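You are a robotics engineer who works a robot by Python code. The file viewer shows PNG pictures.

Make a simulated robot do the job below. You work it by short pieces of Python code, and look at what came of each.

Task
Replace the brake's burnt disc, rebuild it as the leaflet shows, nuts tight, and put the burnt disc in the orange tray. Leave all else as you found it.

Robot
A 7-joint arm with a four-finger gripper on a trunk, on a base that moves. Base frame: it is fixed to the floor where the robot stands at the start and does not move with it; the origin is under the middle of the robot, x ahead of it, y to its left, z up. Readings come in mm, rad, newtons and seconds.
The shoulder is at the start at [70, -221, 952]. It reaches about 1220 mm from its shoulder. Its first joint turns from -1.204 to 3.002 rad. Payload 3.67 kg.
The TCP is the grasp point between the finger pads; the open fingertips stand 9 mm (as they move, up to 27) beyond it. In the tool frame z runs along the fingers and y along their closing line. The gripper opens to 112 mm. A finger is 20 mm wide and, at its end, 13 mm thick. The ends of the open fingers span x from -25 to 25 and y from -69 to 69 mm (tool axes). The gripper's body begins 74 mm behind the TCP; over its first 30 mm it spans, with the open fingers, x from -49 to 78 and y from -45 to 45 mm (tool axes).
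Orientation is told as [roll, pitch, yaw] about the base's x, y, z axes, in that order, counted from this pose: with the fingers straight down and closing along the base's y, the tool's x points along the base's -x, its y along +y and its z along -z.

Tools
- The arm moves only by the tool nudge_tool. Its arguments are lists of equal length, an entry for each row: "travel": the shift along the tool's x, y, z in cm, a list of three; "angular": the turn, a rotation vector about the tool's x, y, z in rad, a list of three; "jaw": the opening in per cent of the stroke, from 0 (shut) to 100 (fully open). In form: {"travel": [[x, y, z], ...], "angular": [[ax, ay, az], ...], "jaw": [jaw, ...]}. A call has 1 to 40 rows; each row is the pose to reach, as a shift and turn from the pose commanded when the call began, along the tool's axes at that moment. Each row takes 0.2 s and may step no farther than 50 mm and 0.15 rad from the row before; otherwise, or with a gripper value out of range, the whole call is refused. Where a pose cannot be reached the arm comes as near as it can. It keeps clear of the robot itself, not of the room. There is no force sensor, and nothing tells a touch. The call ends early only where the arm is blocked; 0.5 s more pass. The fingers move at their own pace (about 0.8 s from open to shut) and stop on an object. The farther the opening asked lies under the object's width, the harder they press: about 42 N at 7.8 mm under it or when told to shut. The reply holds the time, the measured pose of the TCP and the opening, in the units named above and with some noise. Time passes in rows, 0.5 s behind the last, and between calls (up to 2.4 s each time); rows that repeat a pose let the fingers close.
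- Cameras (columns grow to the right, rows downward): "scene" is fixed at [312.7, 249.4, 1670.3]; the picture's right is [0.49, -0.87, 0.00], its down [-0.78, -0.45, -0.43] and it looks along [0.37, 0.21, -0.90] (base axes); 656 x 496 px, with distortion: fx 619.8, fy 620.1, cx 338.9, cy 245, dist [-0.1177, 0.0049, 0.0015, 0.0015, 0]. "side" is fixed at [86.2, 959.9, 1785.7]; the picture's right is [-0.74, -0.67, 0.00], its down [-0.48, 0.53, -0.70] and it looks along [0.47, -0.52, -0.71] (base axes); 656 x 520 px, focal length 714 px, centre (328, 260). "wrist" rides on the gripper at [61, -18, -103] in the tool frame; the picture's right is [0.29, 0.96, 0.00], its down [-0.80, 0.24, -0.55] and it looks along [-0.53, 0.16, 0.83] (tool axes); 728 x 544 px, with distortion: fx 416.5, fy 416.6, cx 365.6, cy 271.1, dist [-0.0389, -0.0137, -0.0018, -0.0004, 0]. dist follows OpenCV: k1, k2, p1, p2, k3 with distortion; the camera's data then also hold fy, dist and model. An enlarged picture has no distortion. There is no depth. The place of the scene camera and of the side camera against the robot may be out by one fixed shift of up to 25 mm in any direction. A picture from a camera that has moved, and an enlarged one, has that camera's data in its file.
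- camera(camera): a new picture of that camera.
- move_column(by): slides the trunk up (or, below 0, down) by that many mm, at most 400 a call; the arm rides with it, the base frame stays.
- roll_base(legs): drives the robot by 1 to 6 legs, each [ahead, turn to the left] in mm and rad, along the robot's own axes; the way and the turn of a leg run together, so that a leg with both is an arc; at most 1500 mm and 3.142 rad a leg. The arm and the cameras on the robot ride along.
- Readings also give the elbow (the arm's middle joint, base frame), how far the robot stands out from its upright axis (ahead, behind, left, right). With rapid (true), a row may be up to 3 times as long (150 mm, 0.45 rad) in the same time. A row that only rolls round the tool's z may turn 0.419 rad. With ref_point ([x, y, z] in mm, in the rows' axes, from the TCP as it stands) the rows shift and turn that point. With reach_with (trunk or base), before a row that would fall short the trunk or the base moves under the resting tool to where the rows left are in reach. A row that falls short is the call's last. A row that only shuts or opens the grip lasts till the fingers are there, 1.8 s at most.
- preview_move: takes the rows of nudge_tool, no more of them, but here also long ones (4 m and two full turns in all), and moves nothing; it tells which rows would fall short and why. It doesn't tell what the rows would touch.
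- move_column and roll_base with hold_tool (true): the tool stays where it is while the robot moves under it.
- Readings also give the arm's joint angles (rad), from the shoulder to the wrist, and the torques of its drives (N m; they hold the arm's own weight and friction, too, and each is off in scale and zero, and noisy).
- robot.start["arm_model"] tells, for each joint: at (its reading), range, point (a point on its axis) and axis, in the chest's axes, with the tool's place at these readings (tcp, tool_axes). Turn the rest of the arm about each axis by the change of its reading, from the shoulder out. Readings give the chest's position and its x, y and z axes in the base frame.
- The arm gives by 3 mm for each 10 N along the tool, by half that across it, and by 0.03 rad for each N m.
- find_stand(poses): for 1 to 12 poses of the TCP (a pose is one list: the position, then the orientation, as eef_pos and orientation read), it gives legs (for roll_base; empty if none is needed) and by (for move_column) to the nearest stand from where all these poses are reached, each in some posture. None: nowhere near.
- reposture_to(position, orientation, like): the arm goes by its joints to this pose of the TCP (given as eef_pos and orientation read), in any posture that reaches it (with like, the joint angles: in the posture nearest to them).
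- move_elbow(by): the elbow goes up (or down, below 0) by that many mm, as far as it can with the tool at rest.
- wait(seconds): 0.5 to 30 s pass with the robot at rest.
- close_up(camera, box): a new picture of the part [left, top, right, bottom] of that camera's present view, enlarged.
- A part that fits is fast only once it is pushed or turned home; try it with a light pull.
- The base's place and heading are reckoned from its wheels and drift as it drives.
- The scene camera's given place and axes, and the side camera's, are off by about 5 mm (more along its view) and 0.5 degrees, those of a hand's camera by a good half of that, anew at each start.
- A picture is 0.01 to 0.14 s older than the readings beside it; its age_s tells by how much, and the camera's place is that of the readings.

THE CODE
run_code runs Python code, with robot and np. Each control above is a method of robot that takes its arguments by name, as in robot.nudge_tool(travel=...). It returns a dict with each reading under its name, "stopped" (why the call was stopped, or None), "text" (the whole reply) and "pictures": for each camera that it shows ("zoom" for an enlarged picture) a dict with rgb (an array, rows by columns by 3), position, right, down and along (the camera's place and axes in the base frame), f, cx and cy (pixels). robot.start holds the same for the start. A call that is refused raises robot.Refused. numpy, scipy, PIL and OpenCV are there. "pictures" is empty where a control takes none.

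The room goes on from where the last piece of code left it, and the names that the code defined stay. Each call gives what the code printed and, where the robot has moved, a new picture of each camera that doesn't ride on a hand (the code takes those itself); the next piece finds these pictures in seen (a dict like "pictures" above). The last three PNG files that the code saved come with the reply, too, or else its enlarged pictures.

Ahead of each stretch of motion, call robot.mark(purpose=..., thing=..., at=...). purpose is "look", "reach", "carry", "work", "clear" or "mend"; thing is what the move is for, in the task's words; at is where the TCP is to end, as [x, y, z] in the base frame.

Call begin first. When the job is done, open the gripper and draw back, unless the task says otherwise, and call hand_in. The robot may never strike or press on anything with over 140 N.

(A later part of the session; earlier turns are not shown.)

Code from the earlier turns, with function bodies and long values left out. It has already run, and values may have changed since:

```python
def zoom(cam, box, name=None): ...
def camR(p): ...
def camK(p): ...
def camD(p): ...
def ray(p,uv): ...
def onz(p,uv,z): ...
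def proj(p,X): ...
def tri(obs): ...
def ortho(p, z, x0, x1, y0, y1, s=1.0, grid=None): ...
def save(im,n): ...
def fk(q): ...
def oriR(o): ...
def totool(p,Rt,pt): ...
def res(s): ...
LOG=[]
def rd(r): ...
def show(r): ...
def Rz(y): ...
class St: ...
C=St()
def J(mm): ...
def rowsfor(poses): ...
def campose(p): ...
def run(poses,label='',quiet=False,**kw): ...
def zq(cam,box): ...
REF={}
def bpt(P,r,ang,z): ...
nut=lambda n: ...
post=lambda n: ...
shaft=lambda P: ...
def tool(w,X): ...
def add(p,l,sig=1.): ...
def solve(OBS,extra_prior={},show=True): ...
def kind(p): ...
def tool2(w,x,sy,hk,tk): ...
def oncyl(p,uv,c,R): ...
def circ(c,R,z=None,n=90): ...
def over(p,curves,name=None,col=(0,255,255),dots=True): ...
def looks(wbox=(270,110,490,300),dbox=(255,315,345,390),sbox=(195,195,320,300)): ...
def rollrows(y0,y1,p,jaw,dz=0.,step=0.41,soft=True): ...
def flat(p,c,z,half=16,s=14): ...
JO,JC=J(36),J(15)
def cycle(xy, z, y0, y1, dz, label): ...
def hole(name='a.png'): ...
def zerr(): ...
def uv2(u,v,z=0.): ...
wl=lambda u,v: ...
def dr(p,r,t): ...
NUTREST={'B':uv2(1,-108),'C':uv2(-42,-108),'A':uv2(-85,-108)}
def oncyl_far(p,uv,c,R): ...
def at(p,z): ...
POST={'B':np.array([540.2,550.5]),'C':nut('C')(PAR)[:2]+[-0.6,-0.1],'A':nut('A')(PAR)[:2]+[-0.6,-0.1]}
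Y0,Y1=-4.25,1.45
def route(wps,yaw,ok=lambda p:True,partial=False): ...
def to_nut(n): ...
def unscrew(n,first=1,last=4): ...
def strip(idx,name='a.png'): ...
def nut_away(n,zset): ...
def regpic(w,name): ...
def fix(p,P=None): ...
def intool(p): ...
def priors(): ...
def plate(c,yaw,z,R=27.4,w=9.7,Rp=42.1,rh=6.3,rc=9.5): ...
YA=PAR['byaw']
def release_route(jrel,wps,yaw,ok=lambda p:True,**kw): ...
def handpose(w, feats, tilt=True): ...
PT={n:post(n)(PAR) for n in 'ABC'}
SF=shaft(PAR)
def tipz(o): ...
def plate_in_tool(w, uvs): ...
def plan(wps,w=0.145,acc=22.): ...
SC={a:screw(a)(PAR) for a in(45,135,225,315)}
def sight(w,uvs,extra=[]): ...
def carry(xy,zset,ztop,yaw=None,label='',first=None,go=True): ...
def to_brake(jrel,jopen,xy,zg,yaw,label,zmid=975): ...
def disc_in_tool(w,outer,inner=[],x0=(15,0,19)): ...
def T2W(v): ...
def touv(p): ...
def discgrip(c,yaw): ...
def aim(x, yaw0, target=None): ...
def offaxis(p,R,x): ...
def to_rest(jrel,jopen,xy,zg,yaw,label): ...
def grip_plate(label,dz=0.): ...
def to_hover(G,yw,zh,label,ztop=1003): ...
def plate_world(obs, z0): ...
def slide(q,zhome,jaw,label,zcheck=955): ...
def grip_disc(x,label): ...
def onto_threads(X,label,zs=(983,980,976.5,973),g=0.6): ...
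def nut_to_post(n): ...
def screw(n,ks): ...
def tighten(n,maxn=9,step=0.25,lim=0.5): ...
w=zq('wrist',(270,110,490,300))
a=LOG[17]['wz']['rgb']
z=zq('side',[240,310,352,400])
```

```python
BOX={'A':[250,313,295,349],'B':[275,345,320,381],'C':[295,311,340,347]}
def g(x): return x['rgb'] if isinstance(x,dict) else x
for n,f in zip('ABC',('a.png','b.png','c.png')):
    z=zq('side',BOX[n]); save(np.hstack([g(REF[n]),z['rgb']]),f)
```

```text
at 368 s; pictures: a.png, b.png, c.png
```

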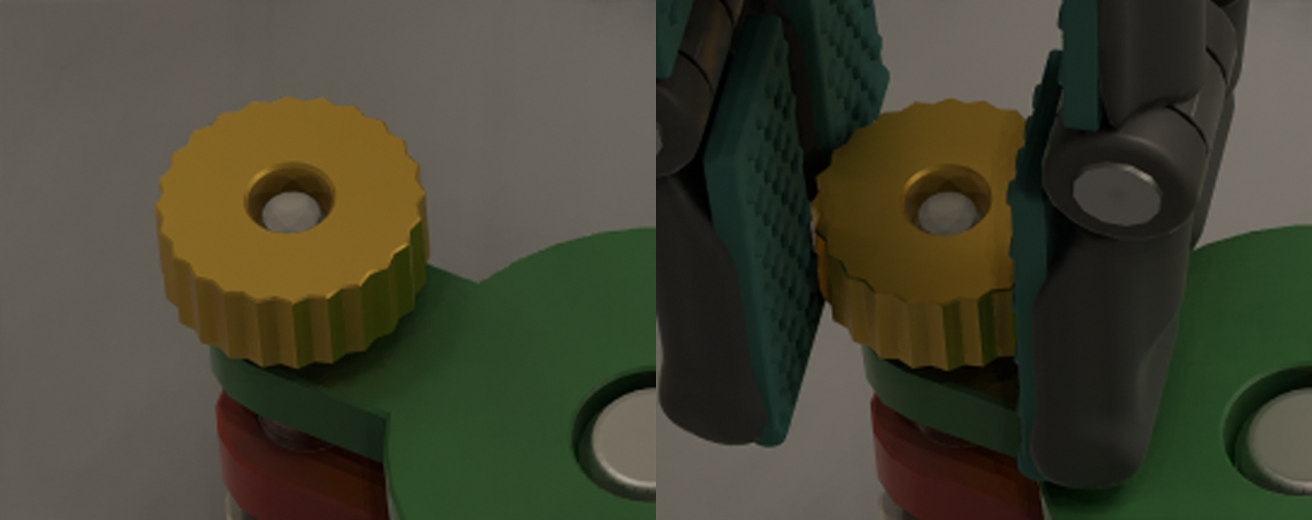

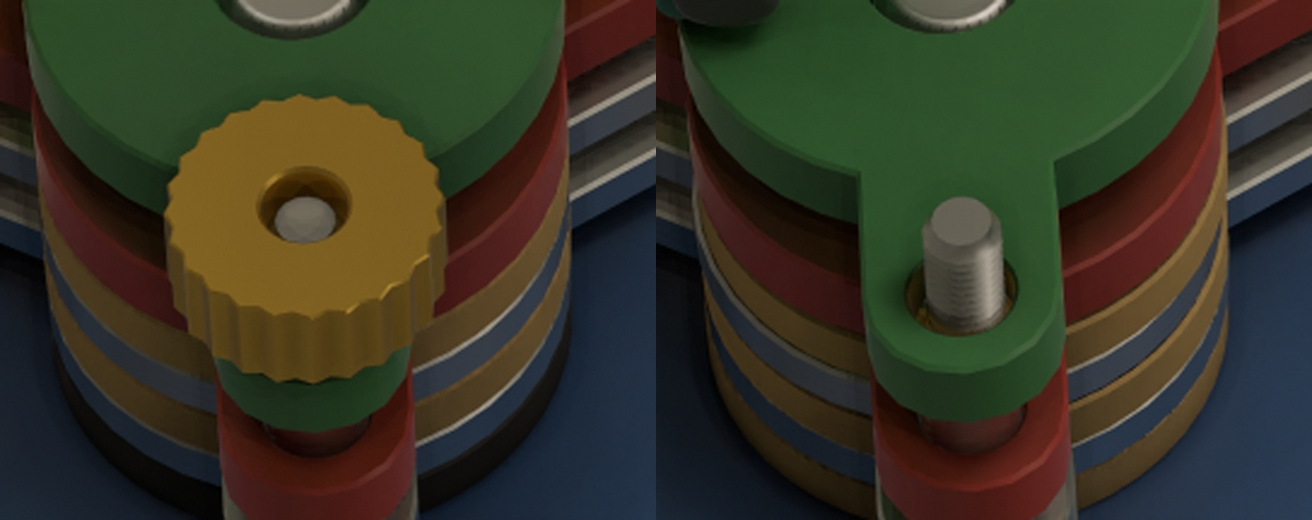

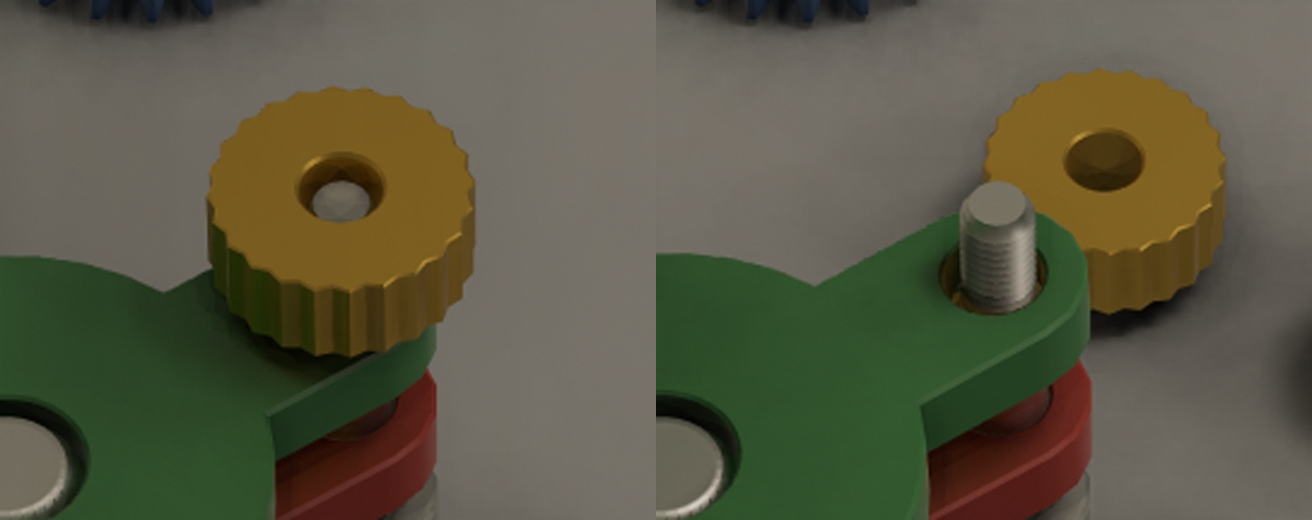

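```python
def gedge(img,x0,x1,y0,y1):
    a=img[y0:y1,x0:x1].astype(float); gr=(a[...,1]-a[...,0])/(a.sum(2)+1)
    pr=gr.mean(1); th=0.08
    idx=np.where(pr>th)[0]; i=idx.max()
    return y0+i+(pr[i]-th)/(pr[i]-pr[i+1])
def tilt(show=True):
    b=zq('side',BOX['B'])['rgb']; c=zq('side',BOX['C'])['rgb']; a=zq('side',BOX['A'])['rgb']
    v=[gedge(a,225,250,370,440)-gedge(g(REF['A']),225,250,370,440),gedge(b,300,325,390,470)-gedge(g(REF['B']),300,325,390,470),gedge(c,290,320,400,480)-gedge(g(REF['C']),290,320,400,480)]
    print('green arms vs start (mm, + = higher) A,B,C',np.round(-0.16*np.array(v),2))
    if show: save(np.hstack([a[60:500,130:480],b[60:500,130:480],c[60:500,160:510]]),'t.png')
    return -0.16*np.array(v)
tilt(False)
robot.mark(purpose='mend',thing='nut',at=list(C.p))
r=run(rollrows(C.yaw,C.yaw+1.2,C.p.copy(),JC,dz=0.3),'ease A')
tilt()
```

```text
green arms vs start (mm, + = higher) A,B,C [-1.3   1.61  1.66]
[122] ease A rows 5 t 369.2 cmd [610.6 532.3 974.7] yaw -2.950 | read-cmd [0.2 1.2 0.7] cam-cmd [-0.42  1.41  0.26] rot(mrad) [-1.27 -4.89  1.25] open 25.1
    q [2.321, 0.176, 1.134, 1.651, 2.307, 1.318, 1.604] tau [45.14, 9.97, 10.57, -17.35, -0.2, -0.53, 0.0] elbow [685.2, 69.0, 1296.1]
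Traceback (most recent call last):
  File "code128", line 16, in <module>
    tilt()
    ~~~~^^
  File "code128", line 9, in tilt
    v=[gedge(a,225,250,370,440)-gedge(g(REF['A']),225,250,370,440),gedge(b,300,325,390,470)-gedge(g(REF['B']),300,325,390,470),gedge(c,290,320,400,480)-gedge(g(REF['C']),290,320,400,480)]
       ~~~~~^^^^^^^^^^^^^^^^^^^
  File "code128", line 5, in gedge
    idx=np.where(pr>th)[0]; i=idx.max()
                              ~~~~~~~^^
ValueError: zero-size array to reduction operation maximum which has no identity
at 369 s; pictures: scene, side, 665_zoom.png, 666_zoom.png, 667_zoom.png
```

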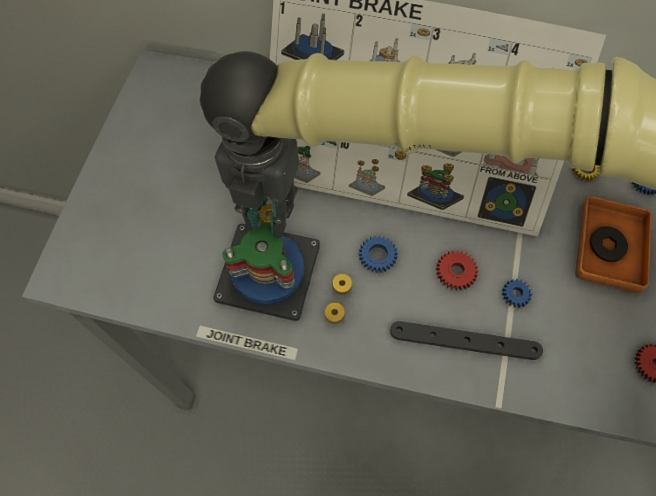

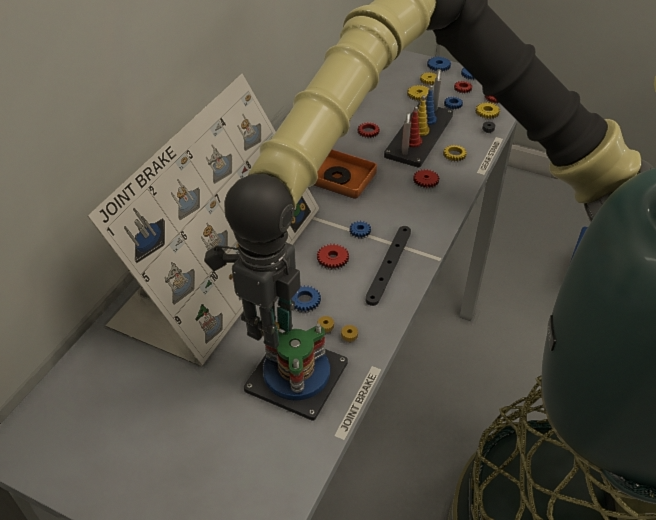

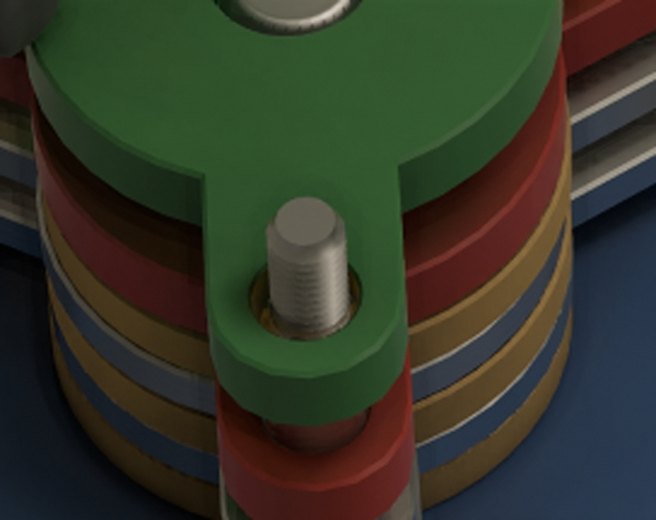

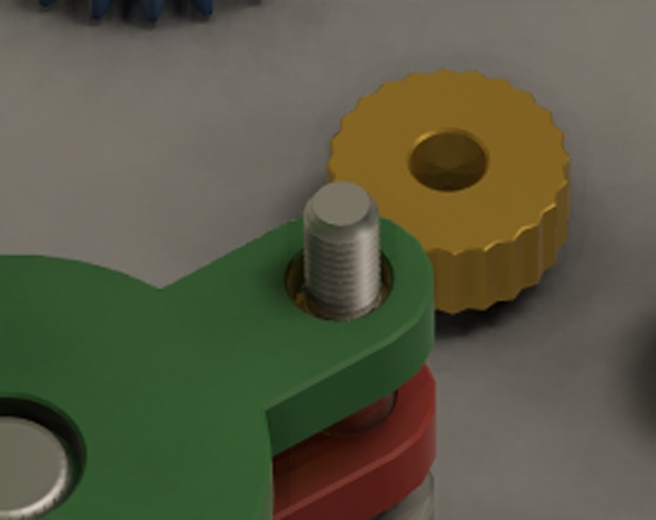

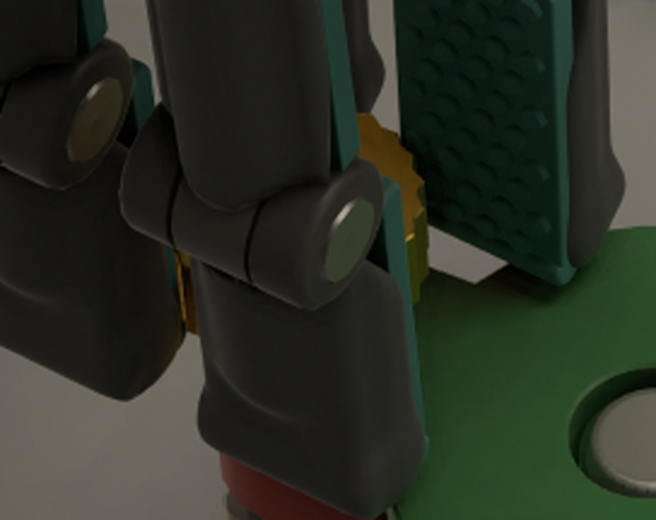

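```python
def tilt(show=True):
    ims={n:zq('side',BOX[n])['rgb'] for n in 'ABC'}; v=[]
    for n,bx in (('A',(225,250,370,440)),('B',(300,325,390,470)),('C',(290,320,400,480))):
        try: v.append(gedge(ims[n],*bx)-gedge(g(REF[n]),*bx))
        except Exception: v.append(np.nan)
    print('green arms vs start (mm, + = higher) A,B,C',np.round(-0.16*np.array(v),2))
    if show: save(np.hstack([ims['A'][60:500,130:480],ims['B'][60:500,130:480],ims['C'][60:500,160:510]]),'t.png')
    return -0.16*np.array(v)
tilt();tilt(False)
```

```text
green arms vs start (mm, + = higher) A,B,C [ nan 0.95 1.03]
green arms vs start (mm, + = higher) A,B,C [ nan 0.95 1.02]
at 369 s; pictures: t.png
```

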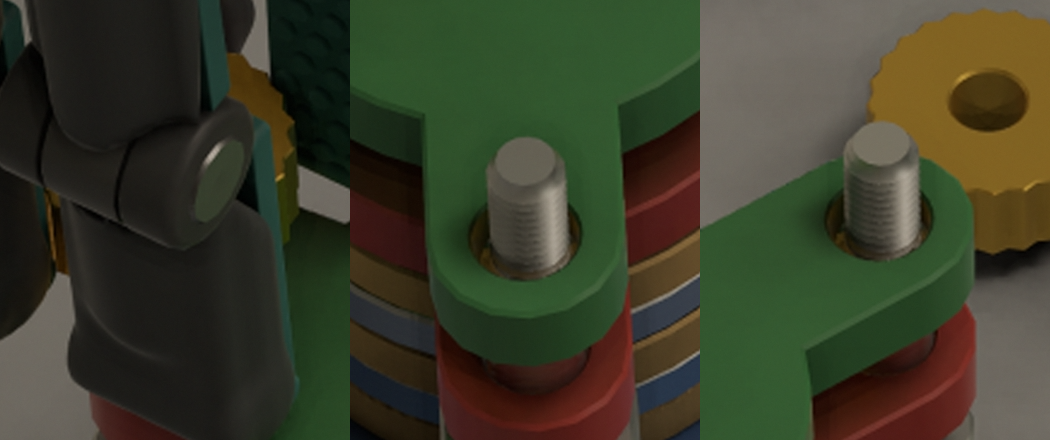

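```python
r=run(rollrows(C.yaw,C.yaw+1.7,C.p.copy(),JC,dz=0.35),'ease A')
tilt(); hole('h.png')
```

```text
[123] ease A rows 6 t 370.7 cmd [610.6  532.3  975.05] yaw -1.250 | read-cmd [0.   1.2  0.65] cam-cmd [-0.96  0.22  0.14] rot(mrad) [ 1.49 -4.56  4.88] open 25.1
    q [2.103, 0.244, 1.407, 1.653, 2.079, 1.511, 0.042] tau [47.74, 8.26, 12.82, -11.53, -0.73, -0.09, 0.21] elbow [755.1, 72.3, 1208.4]
green arms vs start (mm, + = higher) A,B,C [-0.04  0.03 -0.01]
at 371 s; pictures: scene, side, t.png, h.png
```

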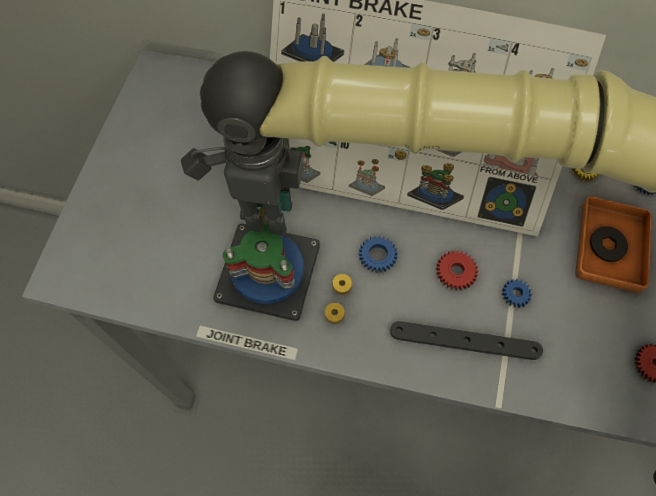

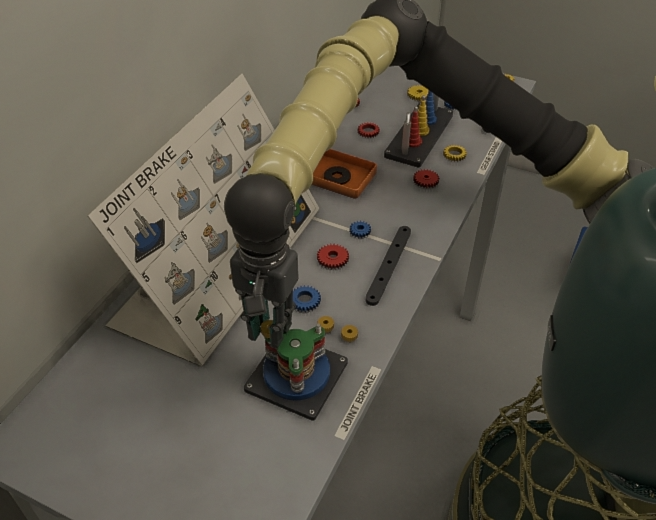

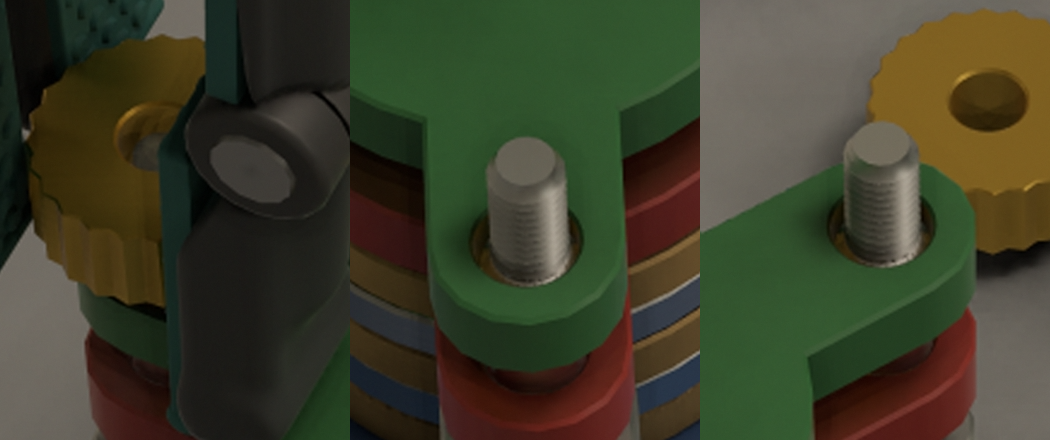

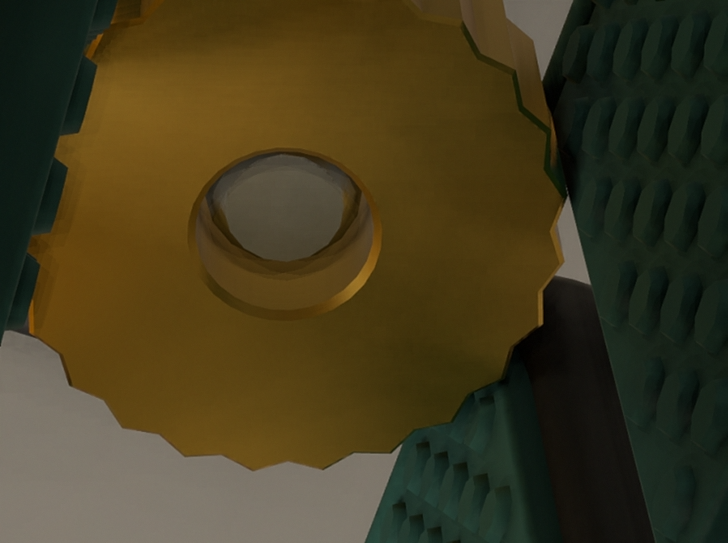

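```python
print(NUTREST)
xy=np.array(NUTREST['C'][:2])+[-0.3,-0.1]
robot.mark(purpose='reach',thing='nut',at=list(xy)+[890.0])
r=to_rest(JO,J(38),xy,890.0,YA,'to nut C (rest)')
w=zq('wrist',(190,20,570,300)); save(w['rgb'],'a.png'); tilt(False)
```

```text
{'B': array([600.41, 417.33,   0.  ]), 'C': array([558.96, 405.87,   0.  ]), 'A': array([517.52, 394.41,   0.  ])}
[124] to nut C (rest) rows 35 t 378.2 cmd [558.66 405.77 890.  ] yaw 0.270 | read-cmd [-0.46  0.03  0.7 ] cam-cmd [-0.98 -0.61 -0.7 ] rot(mrad) [-4.72 -2.98  0.08] open 38.0
    q [1.887, 0.436, 1.585, 2.065, 1.892, 1.569, -1.192] tau [42.18, 1.46, 12.54, -5.51, 0.18, -0.14, 0.08] elbow [819.8, 0.6, 1102.0]
green arms vs start (mm, + = higher) A,B,C [-0.05  0.03 -0.04]
at 378 s; pictures: scene, side, a.png
```

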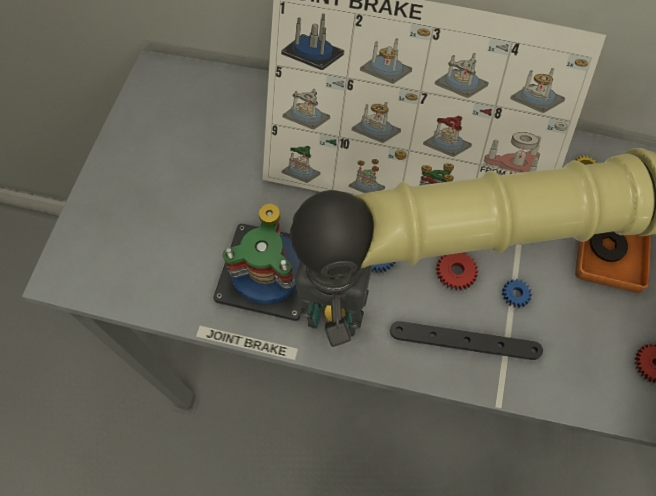

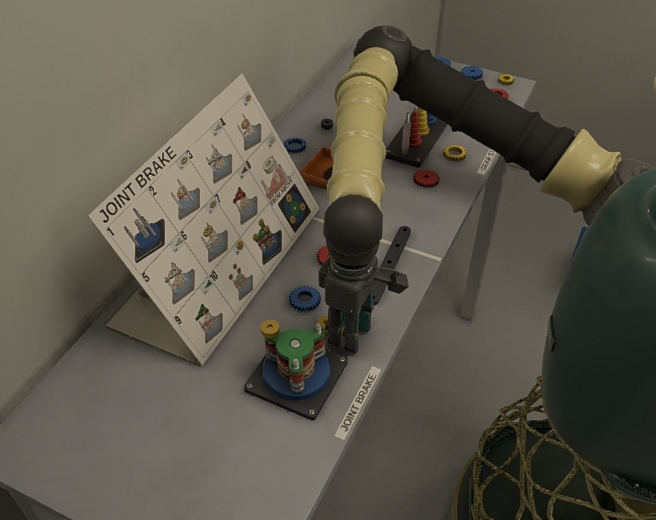

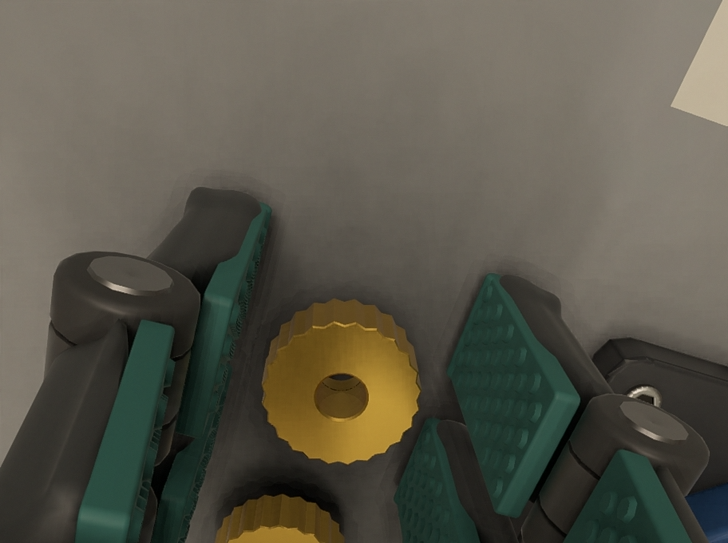

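```python
robot.mark(purpose='reach',thing='nut',at=list(C.p))
r=nut_to_post('C')
w=zq('wrist',(190,20,570,300)); save(w['rgb'],'a.png')
print(PT,SF,SC)
```

```text
[125] grip nut C (rest) rows 1 t 378.8 cmd [558.66 405.77 890.  ] yaw 0.270 | read-cmd [-0.16 -0.07  0.5 ] cam-cmd [-0.62 -0.69 -0.91] rot(mrad) [-4.49 -2.58 -0.01] open 24.9
    q [1.885, 0.436, 1.585, 2.065, 1.89, 1.569, -1.192] tau [42.12, 0.09, 12.04, -6.57, 0.04, -0.24, 0.09] elbow [819.8, 0.6, 1102.0]
[126] nut C over stud rows 12 t 381.7 cmd [559.2 480.3 992. ] yaw 1.450 | read-cmd [-1.3  1.  -0.2] cam-cmd [-1.66  0.22  0.33] rot(mrad) [-0.13 -5.8  -0.89] open 24.9
    q [1.897, 0.29, 1.737, 1.812, 1.937, 1.742, -2.423] tau [45.19, 3.12, 12.8, -6.0, 0.0, -0.16, 0.12] elbow [793.7, 74.2, 1120.0]
{'A': array([610.62, 532.27, 956.64]), 'B': array([540.14, 550.51, 956.64]), 'C': array([559.59, 480.36, 956.64])} [570.12 521.04 942.32] {45: array([607.87, 587.75, 868.63]), 135: array([503.41, 558.8 , 868.63]), 225: array([532.37, 454.34, 868.63]), 315: array([636.82, 483.29, 868.63])}
at 382 s; pictures: scene, side, a.png
```

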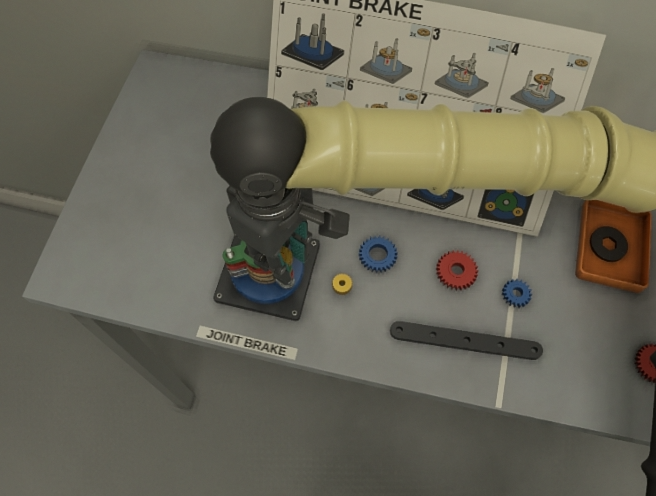

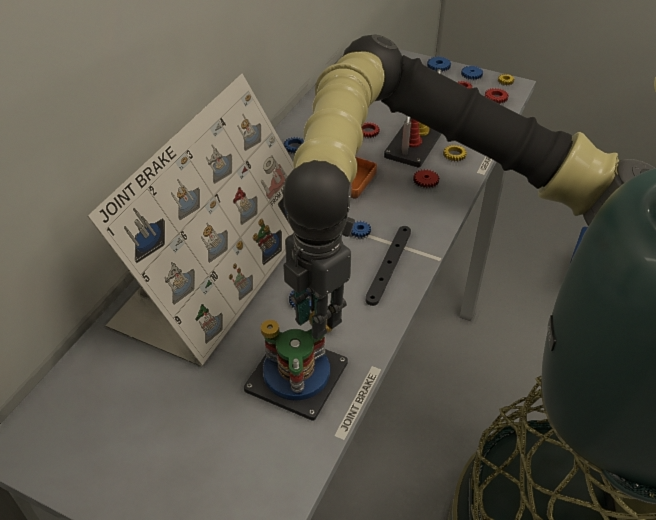

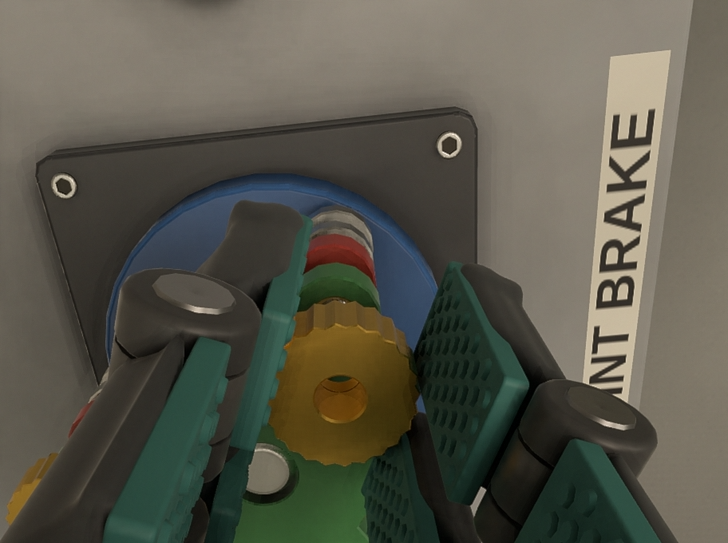

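```python
p,R=sight(w,[(63.5,186),(449,145),(265,468)])
xs=onz(intool(w),(341,399),15.0)
print(p,xs); nutw=p+R@xs; print('nut',nutw,'err',PT['C'][:2]-nutw[:2])
print(proj(fix(w),list(PT.values())+[SF]+list(SC.values())))
```

```text
TCP by sight - cmd [-0.31  0.97  1.5 ] rot [-2.47 -1.67 -1.74] res 2.2
[558.89 481.27 993.5 ] [ 0.03  0.12 15.  ]
nut [558.79 481.22 978.5 ] err [ 0.8  -0.86]
[[ 69.   522.54]
 [360.39 620.52]
 [330.12 347.78]
 [258.47 472.87]
 [149.64 500.57]
 [452.23 475.75]
 [445.84 146.4 ]
 [ 61.15 187.11]]
at 382 s; pictures: none, as the robot has not moved
```

```python
xy=C.p[:2]+0.6*np.array([0.8,-0.86])
robot.mark(purpose='carry',thing='nut',at=list(xy)+[978])
r=run([(np.r_[xy,z],C.yaw,JC) for z in (990,986,982,979.5,978)],'nut C on stud')
hole('h.png'); w=zq('wrist',(190,20,570,300)); save(w['rgb'],'a.png')
save(np.hstack([LOG[107]['hz']['rgb'],LOG[-1]['hz']['rgb']]),'h.png')
```

```text
[127] nut C on stud rows 5 t 382.8 cmd [559.68 479.78 978.  ] yaw 1.450 | read-cmd [0.02 0.52 1.2 ] cam-cmd [ 0.09 -0.26  1.69] rot(mrad) [ 0.41 -3.3  -5.54] open 24.9
    q [1.885, 0.295, 1.726, 1.826, 1.925, 1.728, -2.417] tau [45.88, 0.77, 12.08, -4.89, 0.83, 0.02, 0.18] elbow [799.2, 71.3, 1113.4]
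at 383 s; pictures: scene, side, a.png, h.png
```

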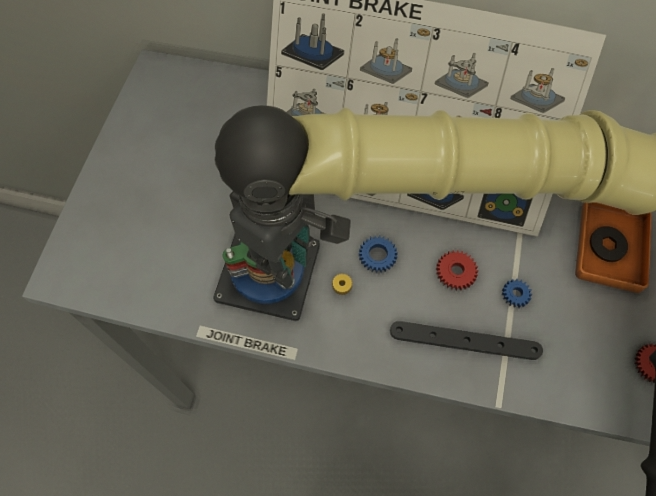

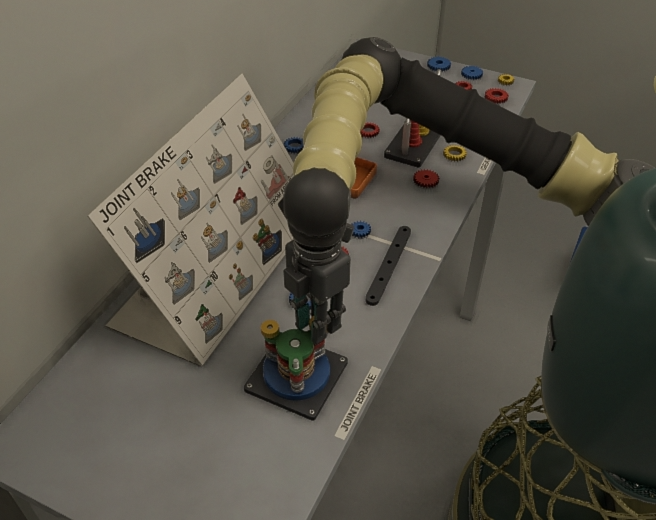

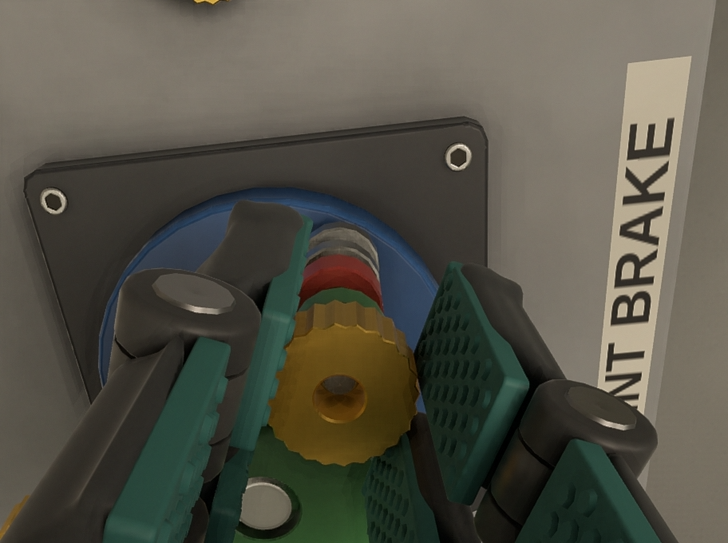

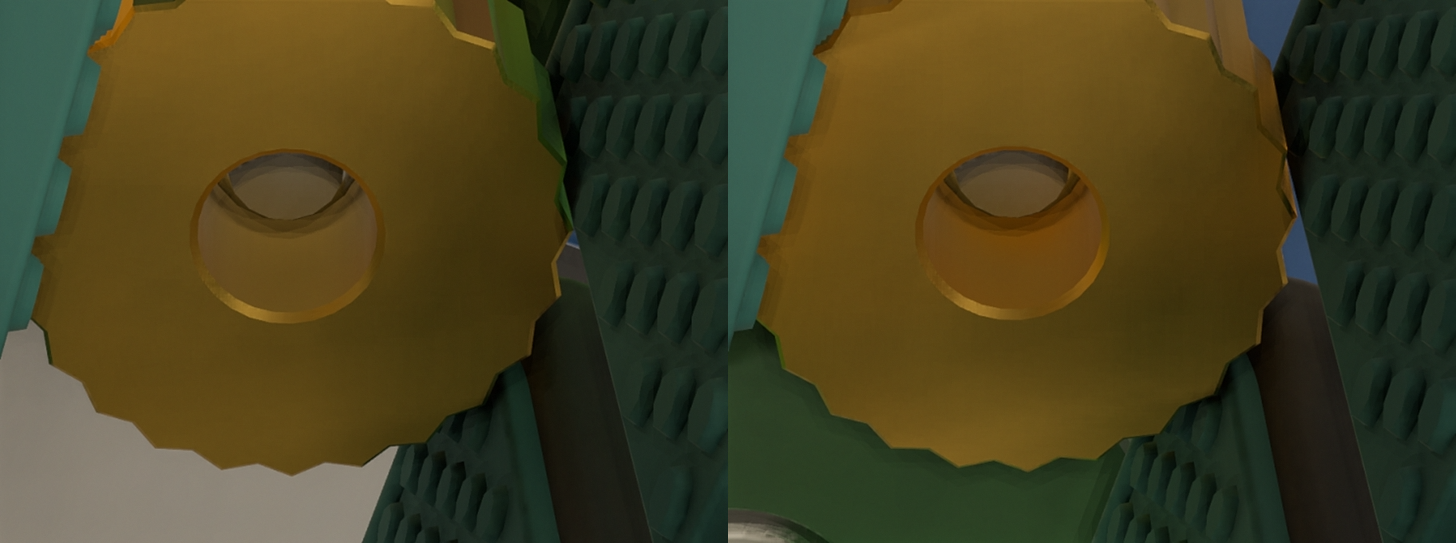

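```python
p=np.r_[POST['C'][:2],978.]
robot.mark(purpose='work',thing='nut',at=list(p[:2])+[976])
r=run([(p,C.yaw-0.1,JC)]+rollrows(C.yaw-0.1,Y0,p,JC,dz=-2.0),'screw C1'); hole('h.png')
save(np.hstack([LOG[108]['hz']['rgb'],LOG[-1]['hz']['rgb']]),'h.png')
```

```text
[128] screw C1 rows 17 t 386.5 cmd [559.2 480.3 976. ] yaw -4.250 | read-cmd [ 1.3 -0.2  1.7] cam-cmd [-0.16 -0.51  2.21] rot(mrad) [-2.57 -1.52 -2.14] open 24.9
    q [2.653, 0.065, 0.852, 1.824, 2.683, 1.073, 2.709] tau [31.41, 13.65, 7.23, -17.77, 1.47, -0.66, 0.07] elbow [558.5, 45.5, 1398.0]
at 386 s; pictures: scene, side, h.png
```

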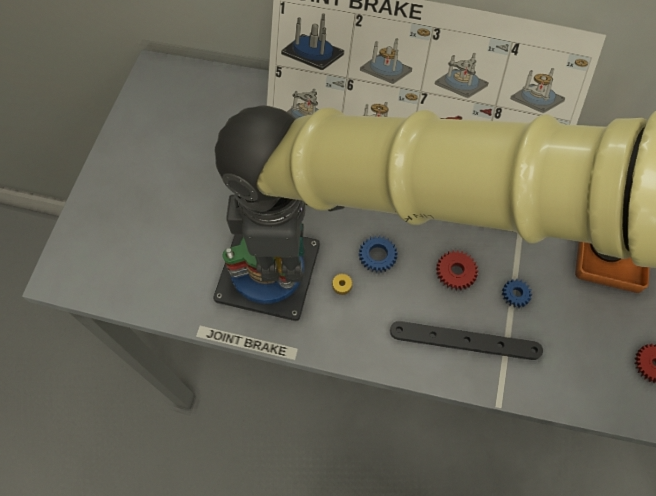

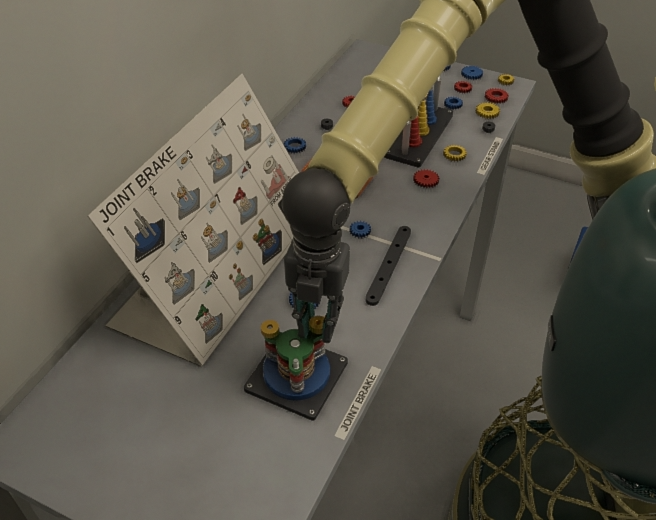

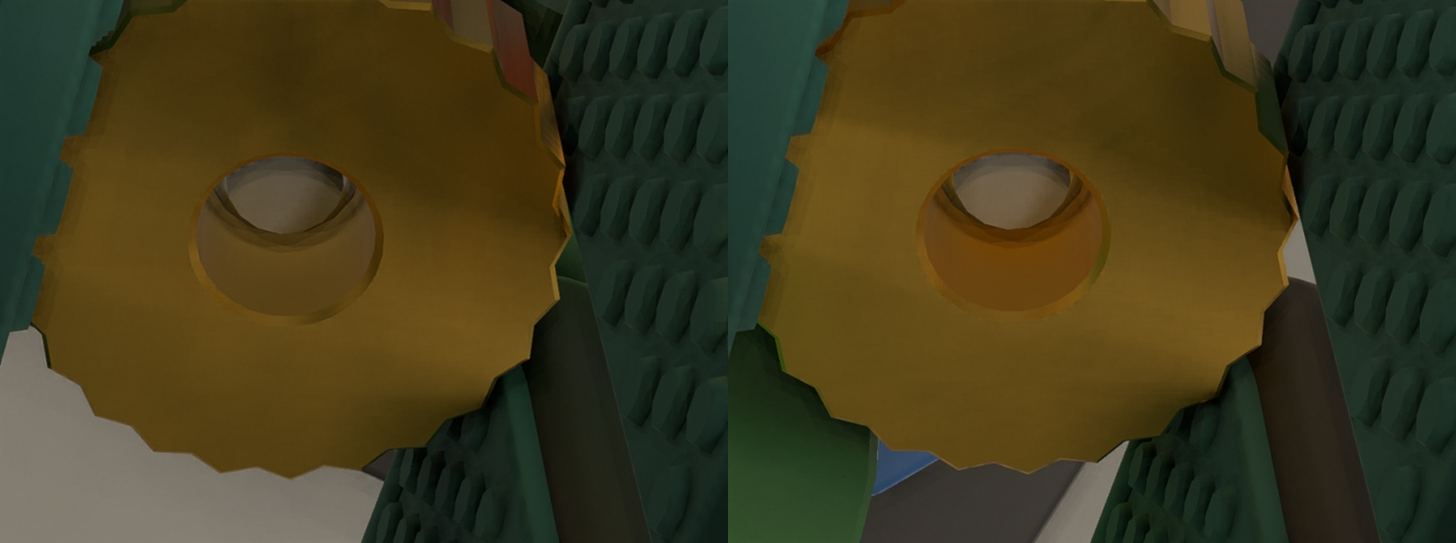

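```python
screw('C',(2,3,4))
save(np.hstack([LOG[i]['hz']['rgb'][110:350,170:400] for i in (111,-3,-2,-1,123)]),'h.png'); tilt()
```

```text
[129] screw C2 rows 34 t 394.6 cmd [559.2  480.3  976.91] yaw -4.250 | read-cmd [0.3  0.6  0.19] cam-cmd [ 0.53  0.11 -1.26] rot(mrad) [ 0.73 -4.48 -3.98] open 25.1
    q [2.644, 0.072, 0.862, 1.827, 2.663, 1.072, 2.728] tau [33.96, 14.66, 6.67, -18.81, 0.52, -0.84, 0.14] elbow [557.3, 43.7, 1399.0]
[130] screw C3 rows 34 t 402.7 cmd [559.2  480.3  975.78] yaw -4.250 | read-cmd [0.6  0.4  0.62] cam-cmd [-0.   -0.41  1.52] rot(mrad) [ 2.    0.14 -4.97] open 25.1
    q [2.674, 0.047, 0.827, 1.827, 2.714, 1.054, 2.684] tau [32.17, 14.4, 6.54, -18.58, 1.49, -0.25, 0.13] elbow [545.9, 46.6, 1405.1]
[131] screw C4 rows 34 t 410.8 cmd [559.2  480.3  974.65] yaw -4.250 | read-cmd [0.9  0.5  0.05] cam-cmd [ 0.   -0.46  0.85] rot(mrad) [ 1.19 -1.32 -8.28] open 25.1
    q [2.615, 0.096, 0.895, 1.829, 2.618, 1.089, 2.772] tau [33.41, 11.23, 7.2, -16.11, 1.25, -0.41, 0.09] elbow [576.2, 39.4, 1389.9]
green arms vs start (mm, + = higher) A,B,C [-0.04  0.01  0.1 ]
at 411 s; pictures: scene, side, h4.png, h.png, t.png
```

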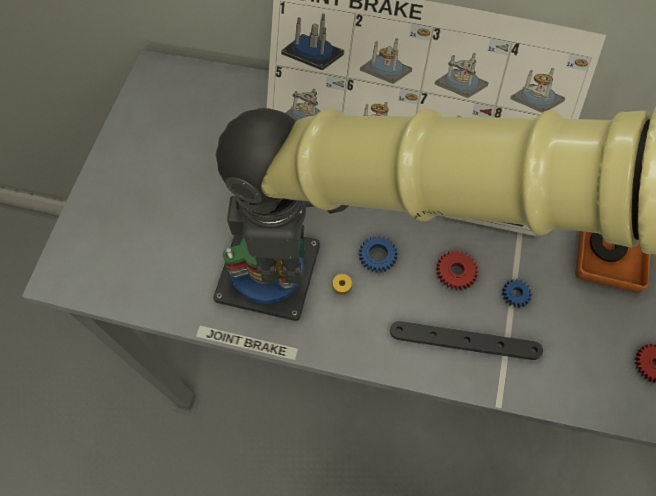

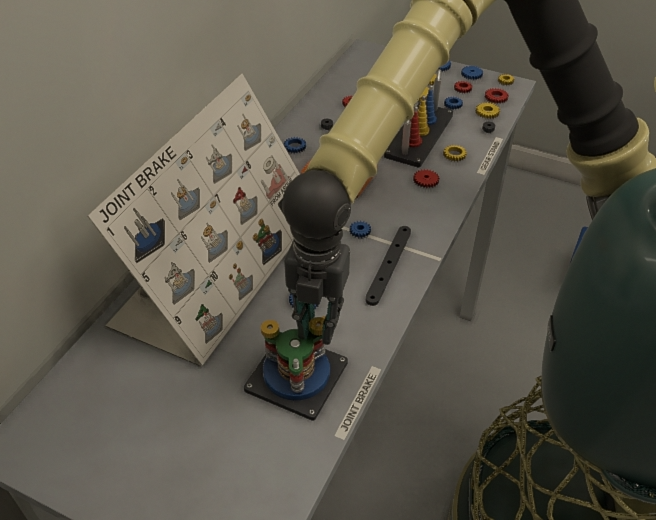

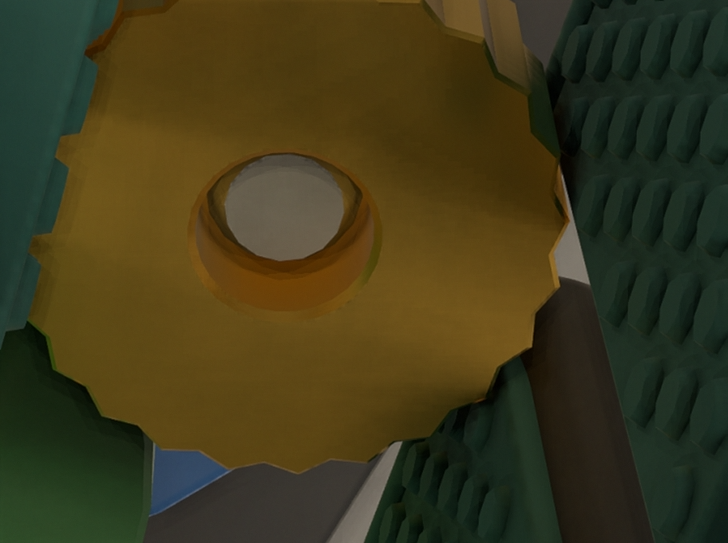

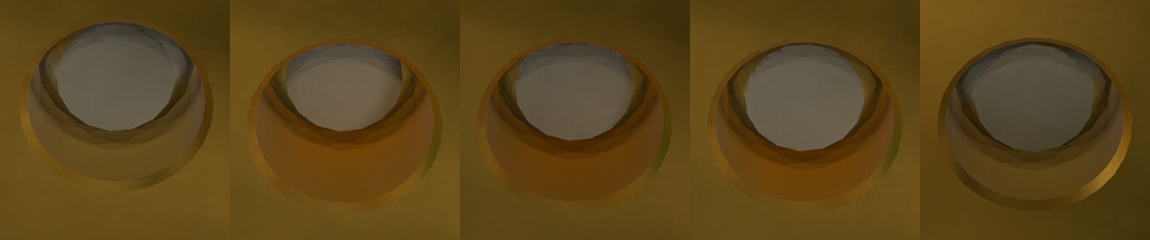

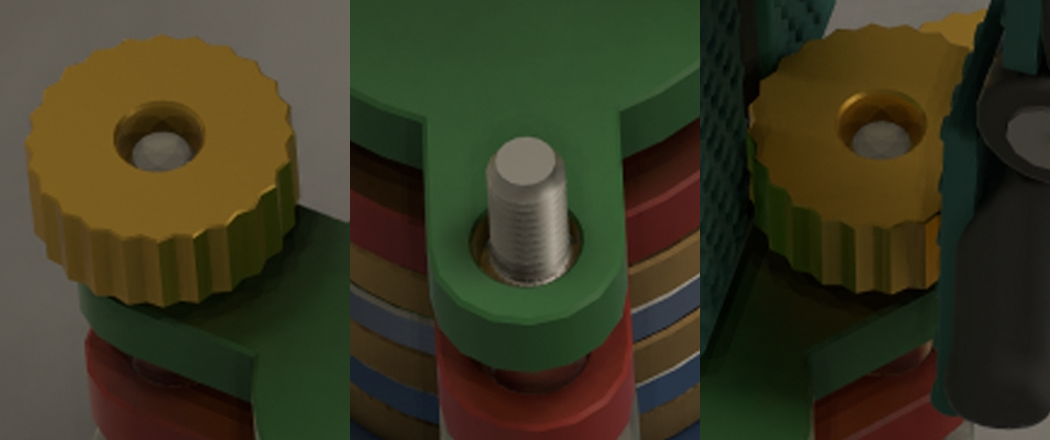

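```python
def nuth(n,img=None):
    # height of the nut against the start, from its yellow outline's top edge and centre columns
    img=zq('side',BOX[n])['rgb'] if img is None else img
    cx={'A':292,'B':305,'C':342}[n]
    def prof(im):
        a=im[:, cx-45:cx+45].astype(float); y=(a[...,0]-a[...,2])/(a.sum(2)+1)
        m=np.clip((y-0.15)/0.15,0,1).mean(1); return m
    m0,m1=prof(g(REF[n])),prof(img)
    t0={'A':97,'B':95,'C':87}[n]; b0={'A':365,'B':380,'C':352}[n]
    top=m1[t0-25:t0+25].sum()-m0[t0-25:t0+25].sum(); bot=-(m1[b0-25:b0+25].sum()-m0[b0-25:b0+25].sum())
    return np.round(0.16*np.array([top,bot]),2)
print('A',nuth('A'),'C',nuth('C'))
robot.mark(purpose='work',thing='nut',at=list(POST['C'][:2])+[974.4])
r=cycle(POST['C'],974.7,Y1,Y1-1.3,-0.3,'screw C5'); hole('h.png')
tilt(); print('A',nuth('A'),'C',nuth('C'))
```

```text
A [0.25 0.19] C [ 0.55 -0.98]
[132] screw C5 rows 23 t 416.6 cmd [559.2 480.3 974.4] yaw 0.150 | read-cmd [0.  0.1 2.1] cam-cmd [0.35 0.28 1.94] rot(mrad) [ 0.72 -2.16 -0.13] open 25.1
    q [2.025, 0.305, 1.566, 1.827, 2.019, 1.59, -1.18] tau [40.88, 0.47, 11.39, -6.17, 1.16, -0.75, 0.11] elbow [778.5, 55.6, 1174.2]
green arms vs start (mm, + = higher) A,B,C [-0.09  0.08   nan]
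A [ 0.24 -0.06] C [-3.35  5.69]
at 417 s; pictures: scene, side, h.png, t.png
```

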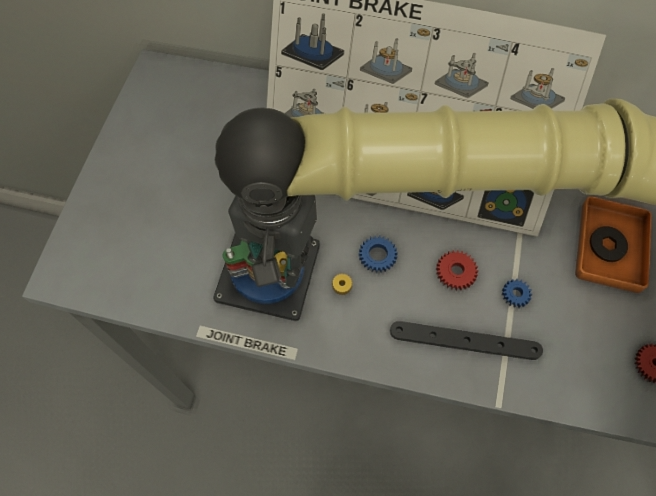

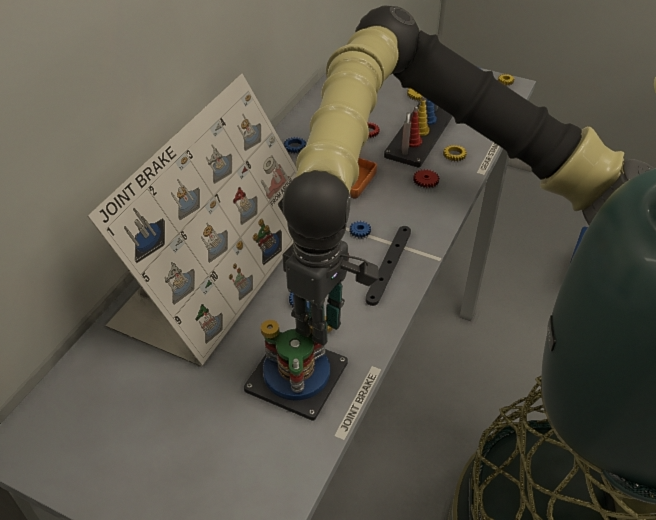

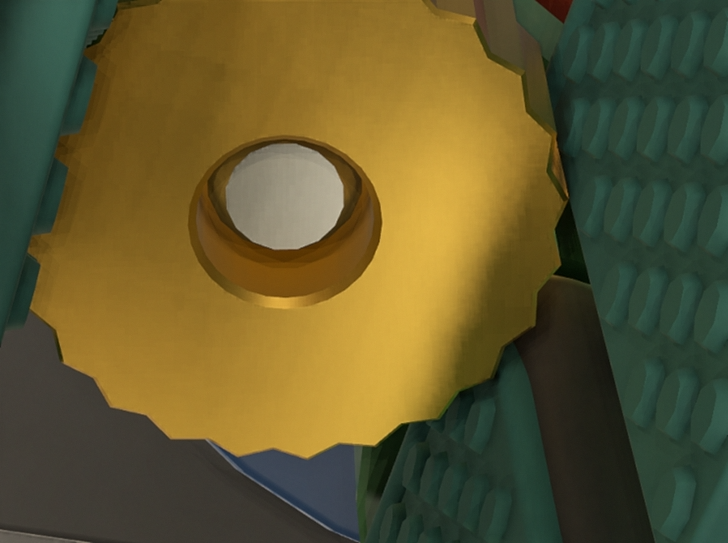

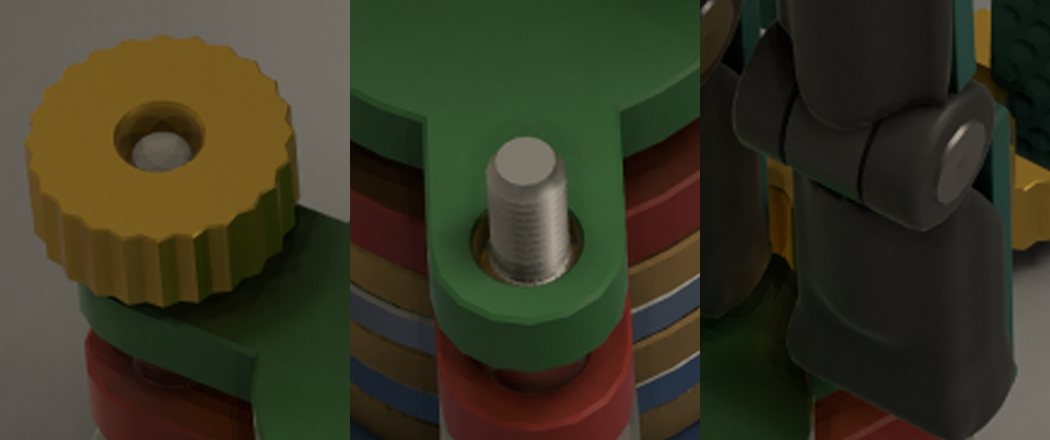

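```python
r=run(rollrows(C.yaw,C.yaw-0.9,C.p.copy(),JC,dz=-0.1),'screw C5'); hole('h.png')
tilt(); print('A',nuth('A'),'C',nuth('C'))
```

```text
[133] screw C5 rows 4 t 417.7 cmd [559.2 480.3 974.3] yaw -0.750 | read-cmd [0. 0. 2.] cam-cmd [-0.62 -0.39  0.31] rot(mrad) [-2.48  1.08 -0.44] open 25.1
    q [2.135, 0.298, 1.442, 1.826, 2.103, 1.492, -0.332] tau [42.05, 2.96, 12.76, -12.38, 0.47, -0.56, -0.05] elbow [757.0, 45.9, 1217.2]
green arms vs start (mm, + = higher) A,B,C [-0.2   0.25  0.02]
A [0.25 0.26] C [ 0.11 -0.92]
at 418 s; pictures: scene, side, h.png, t.png
```

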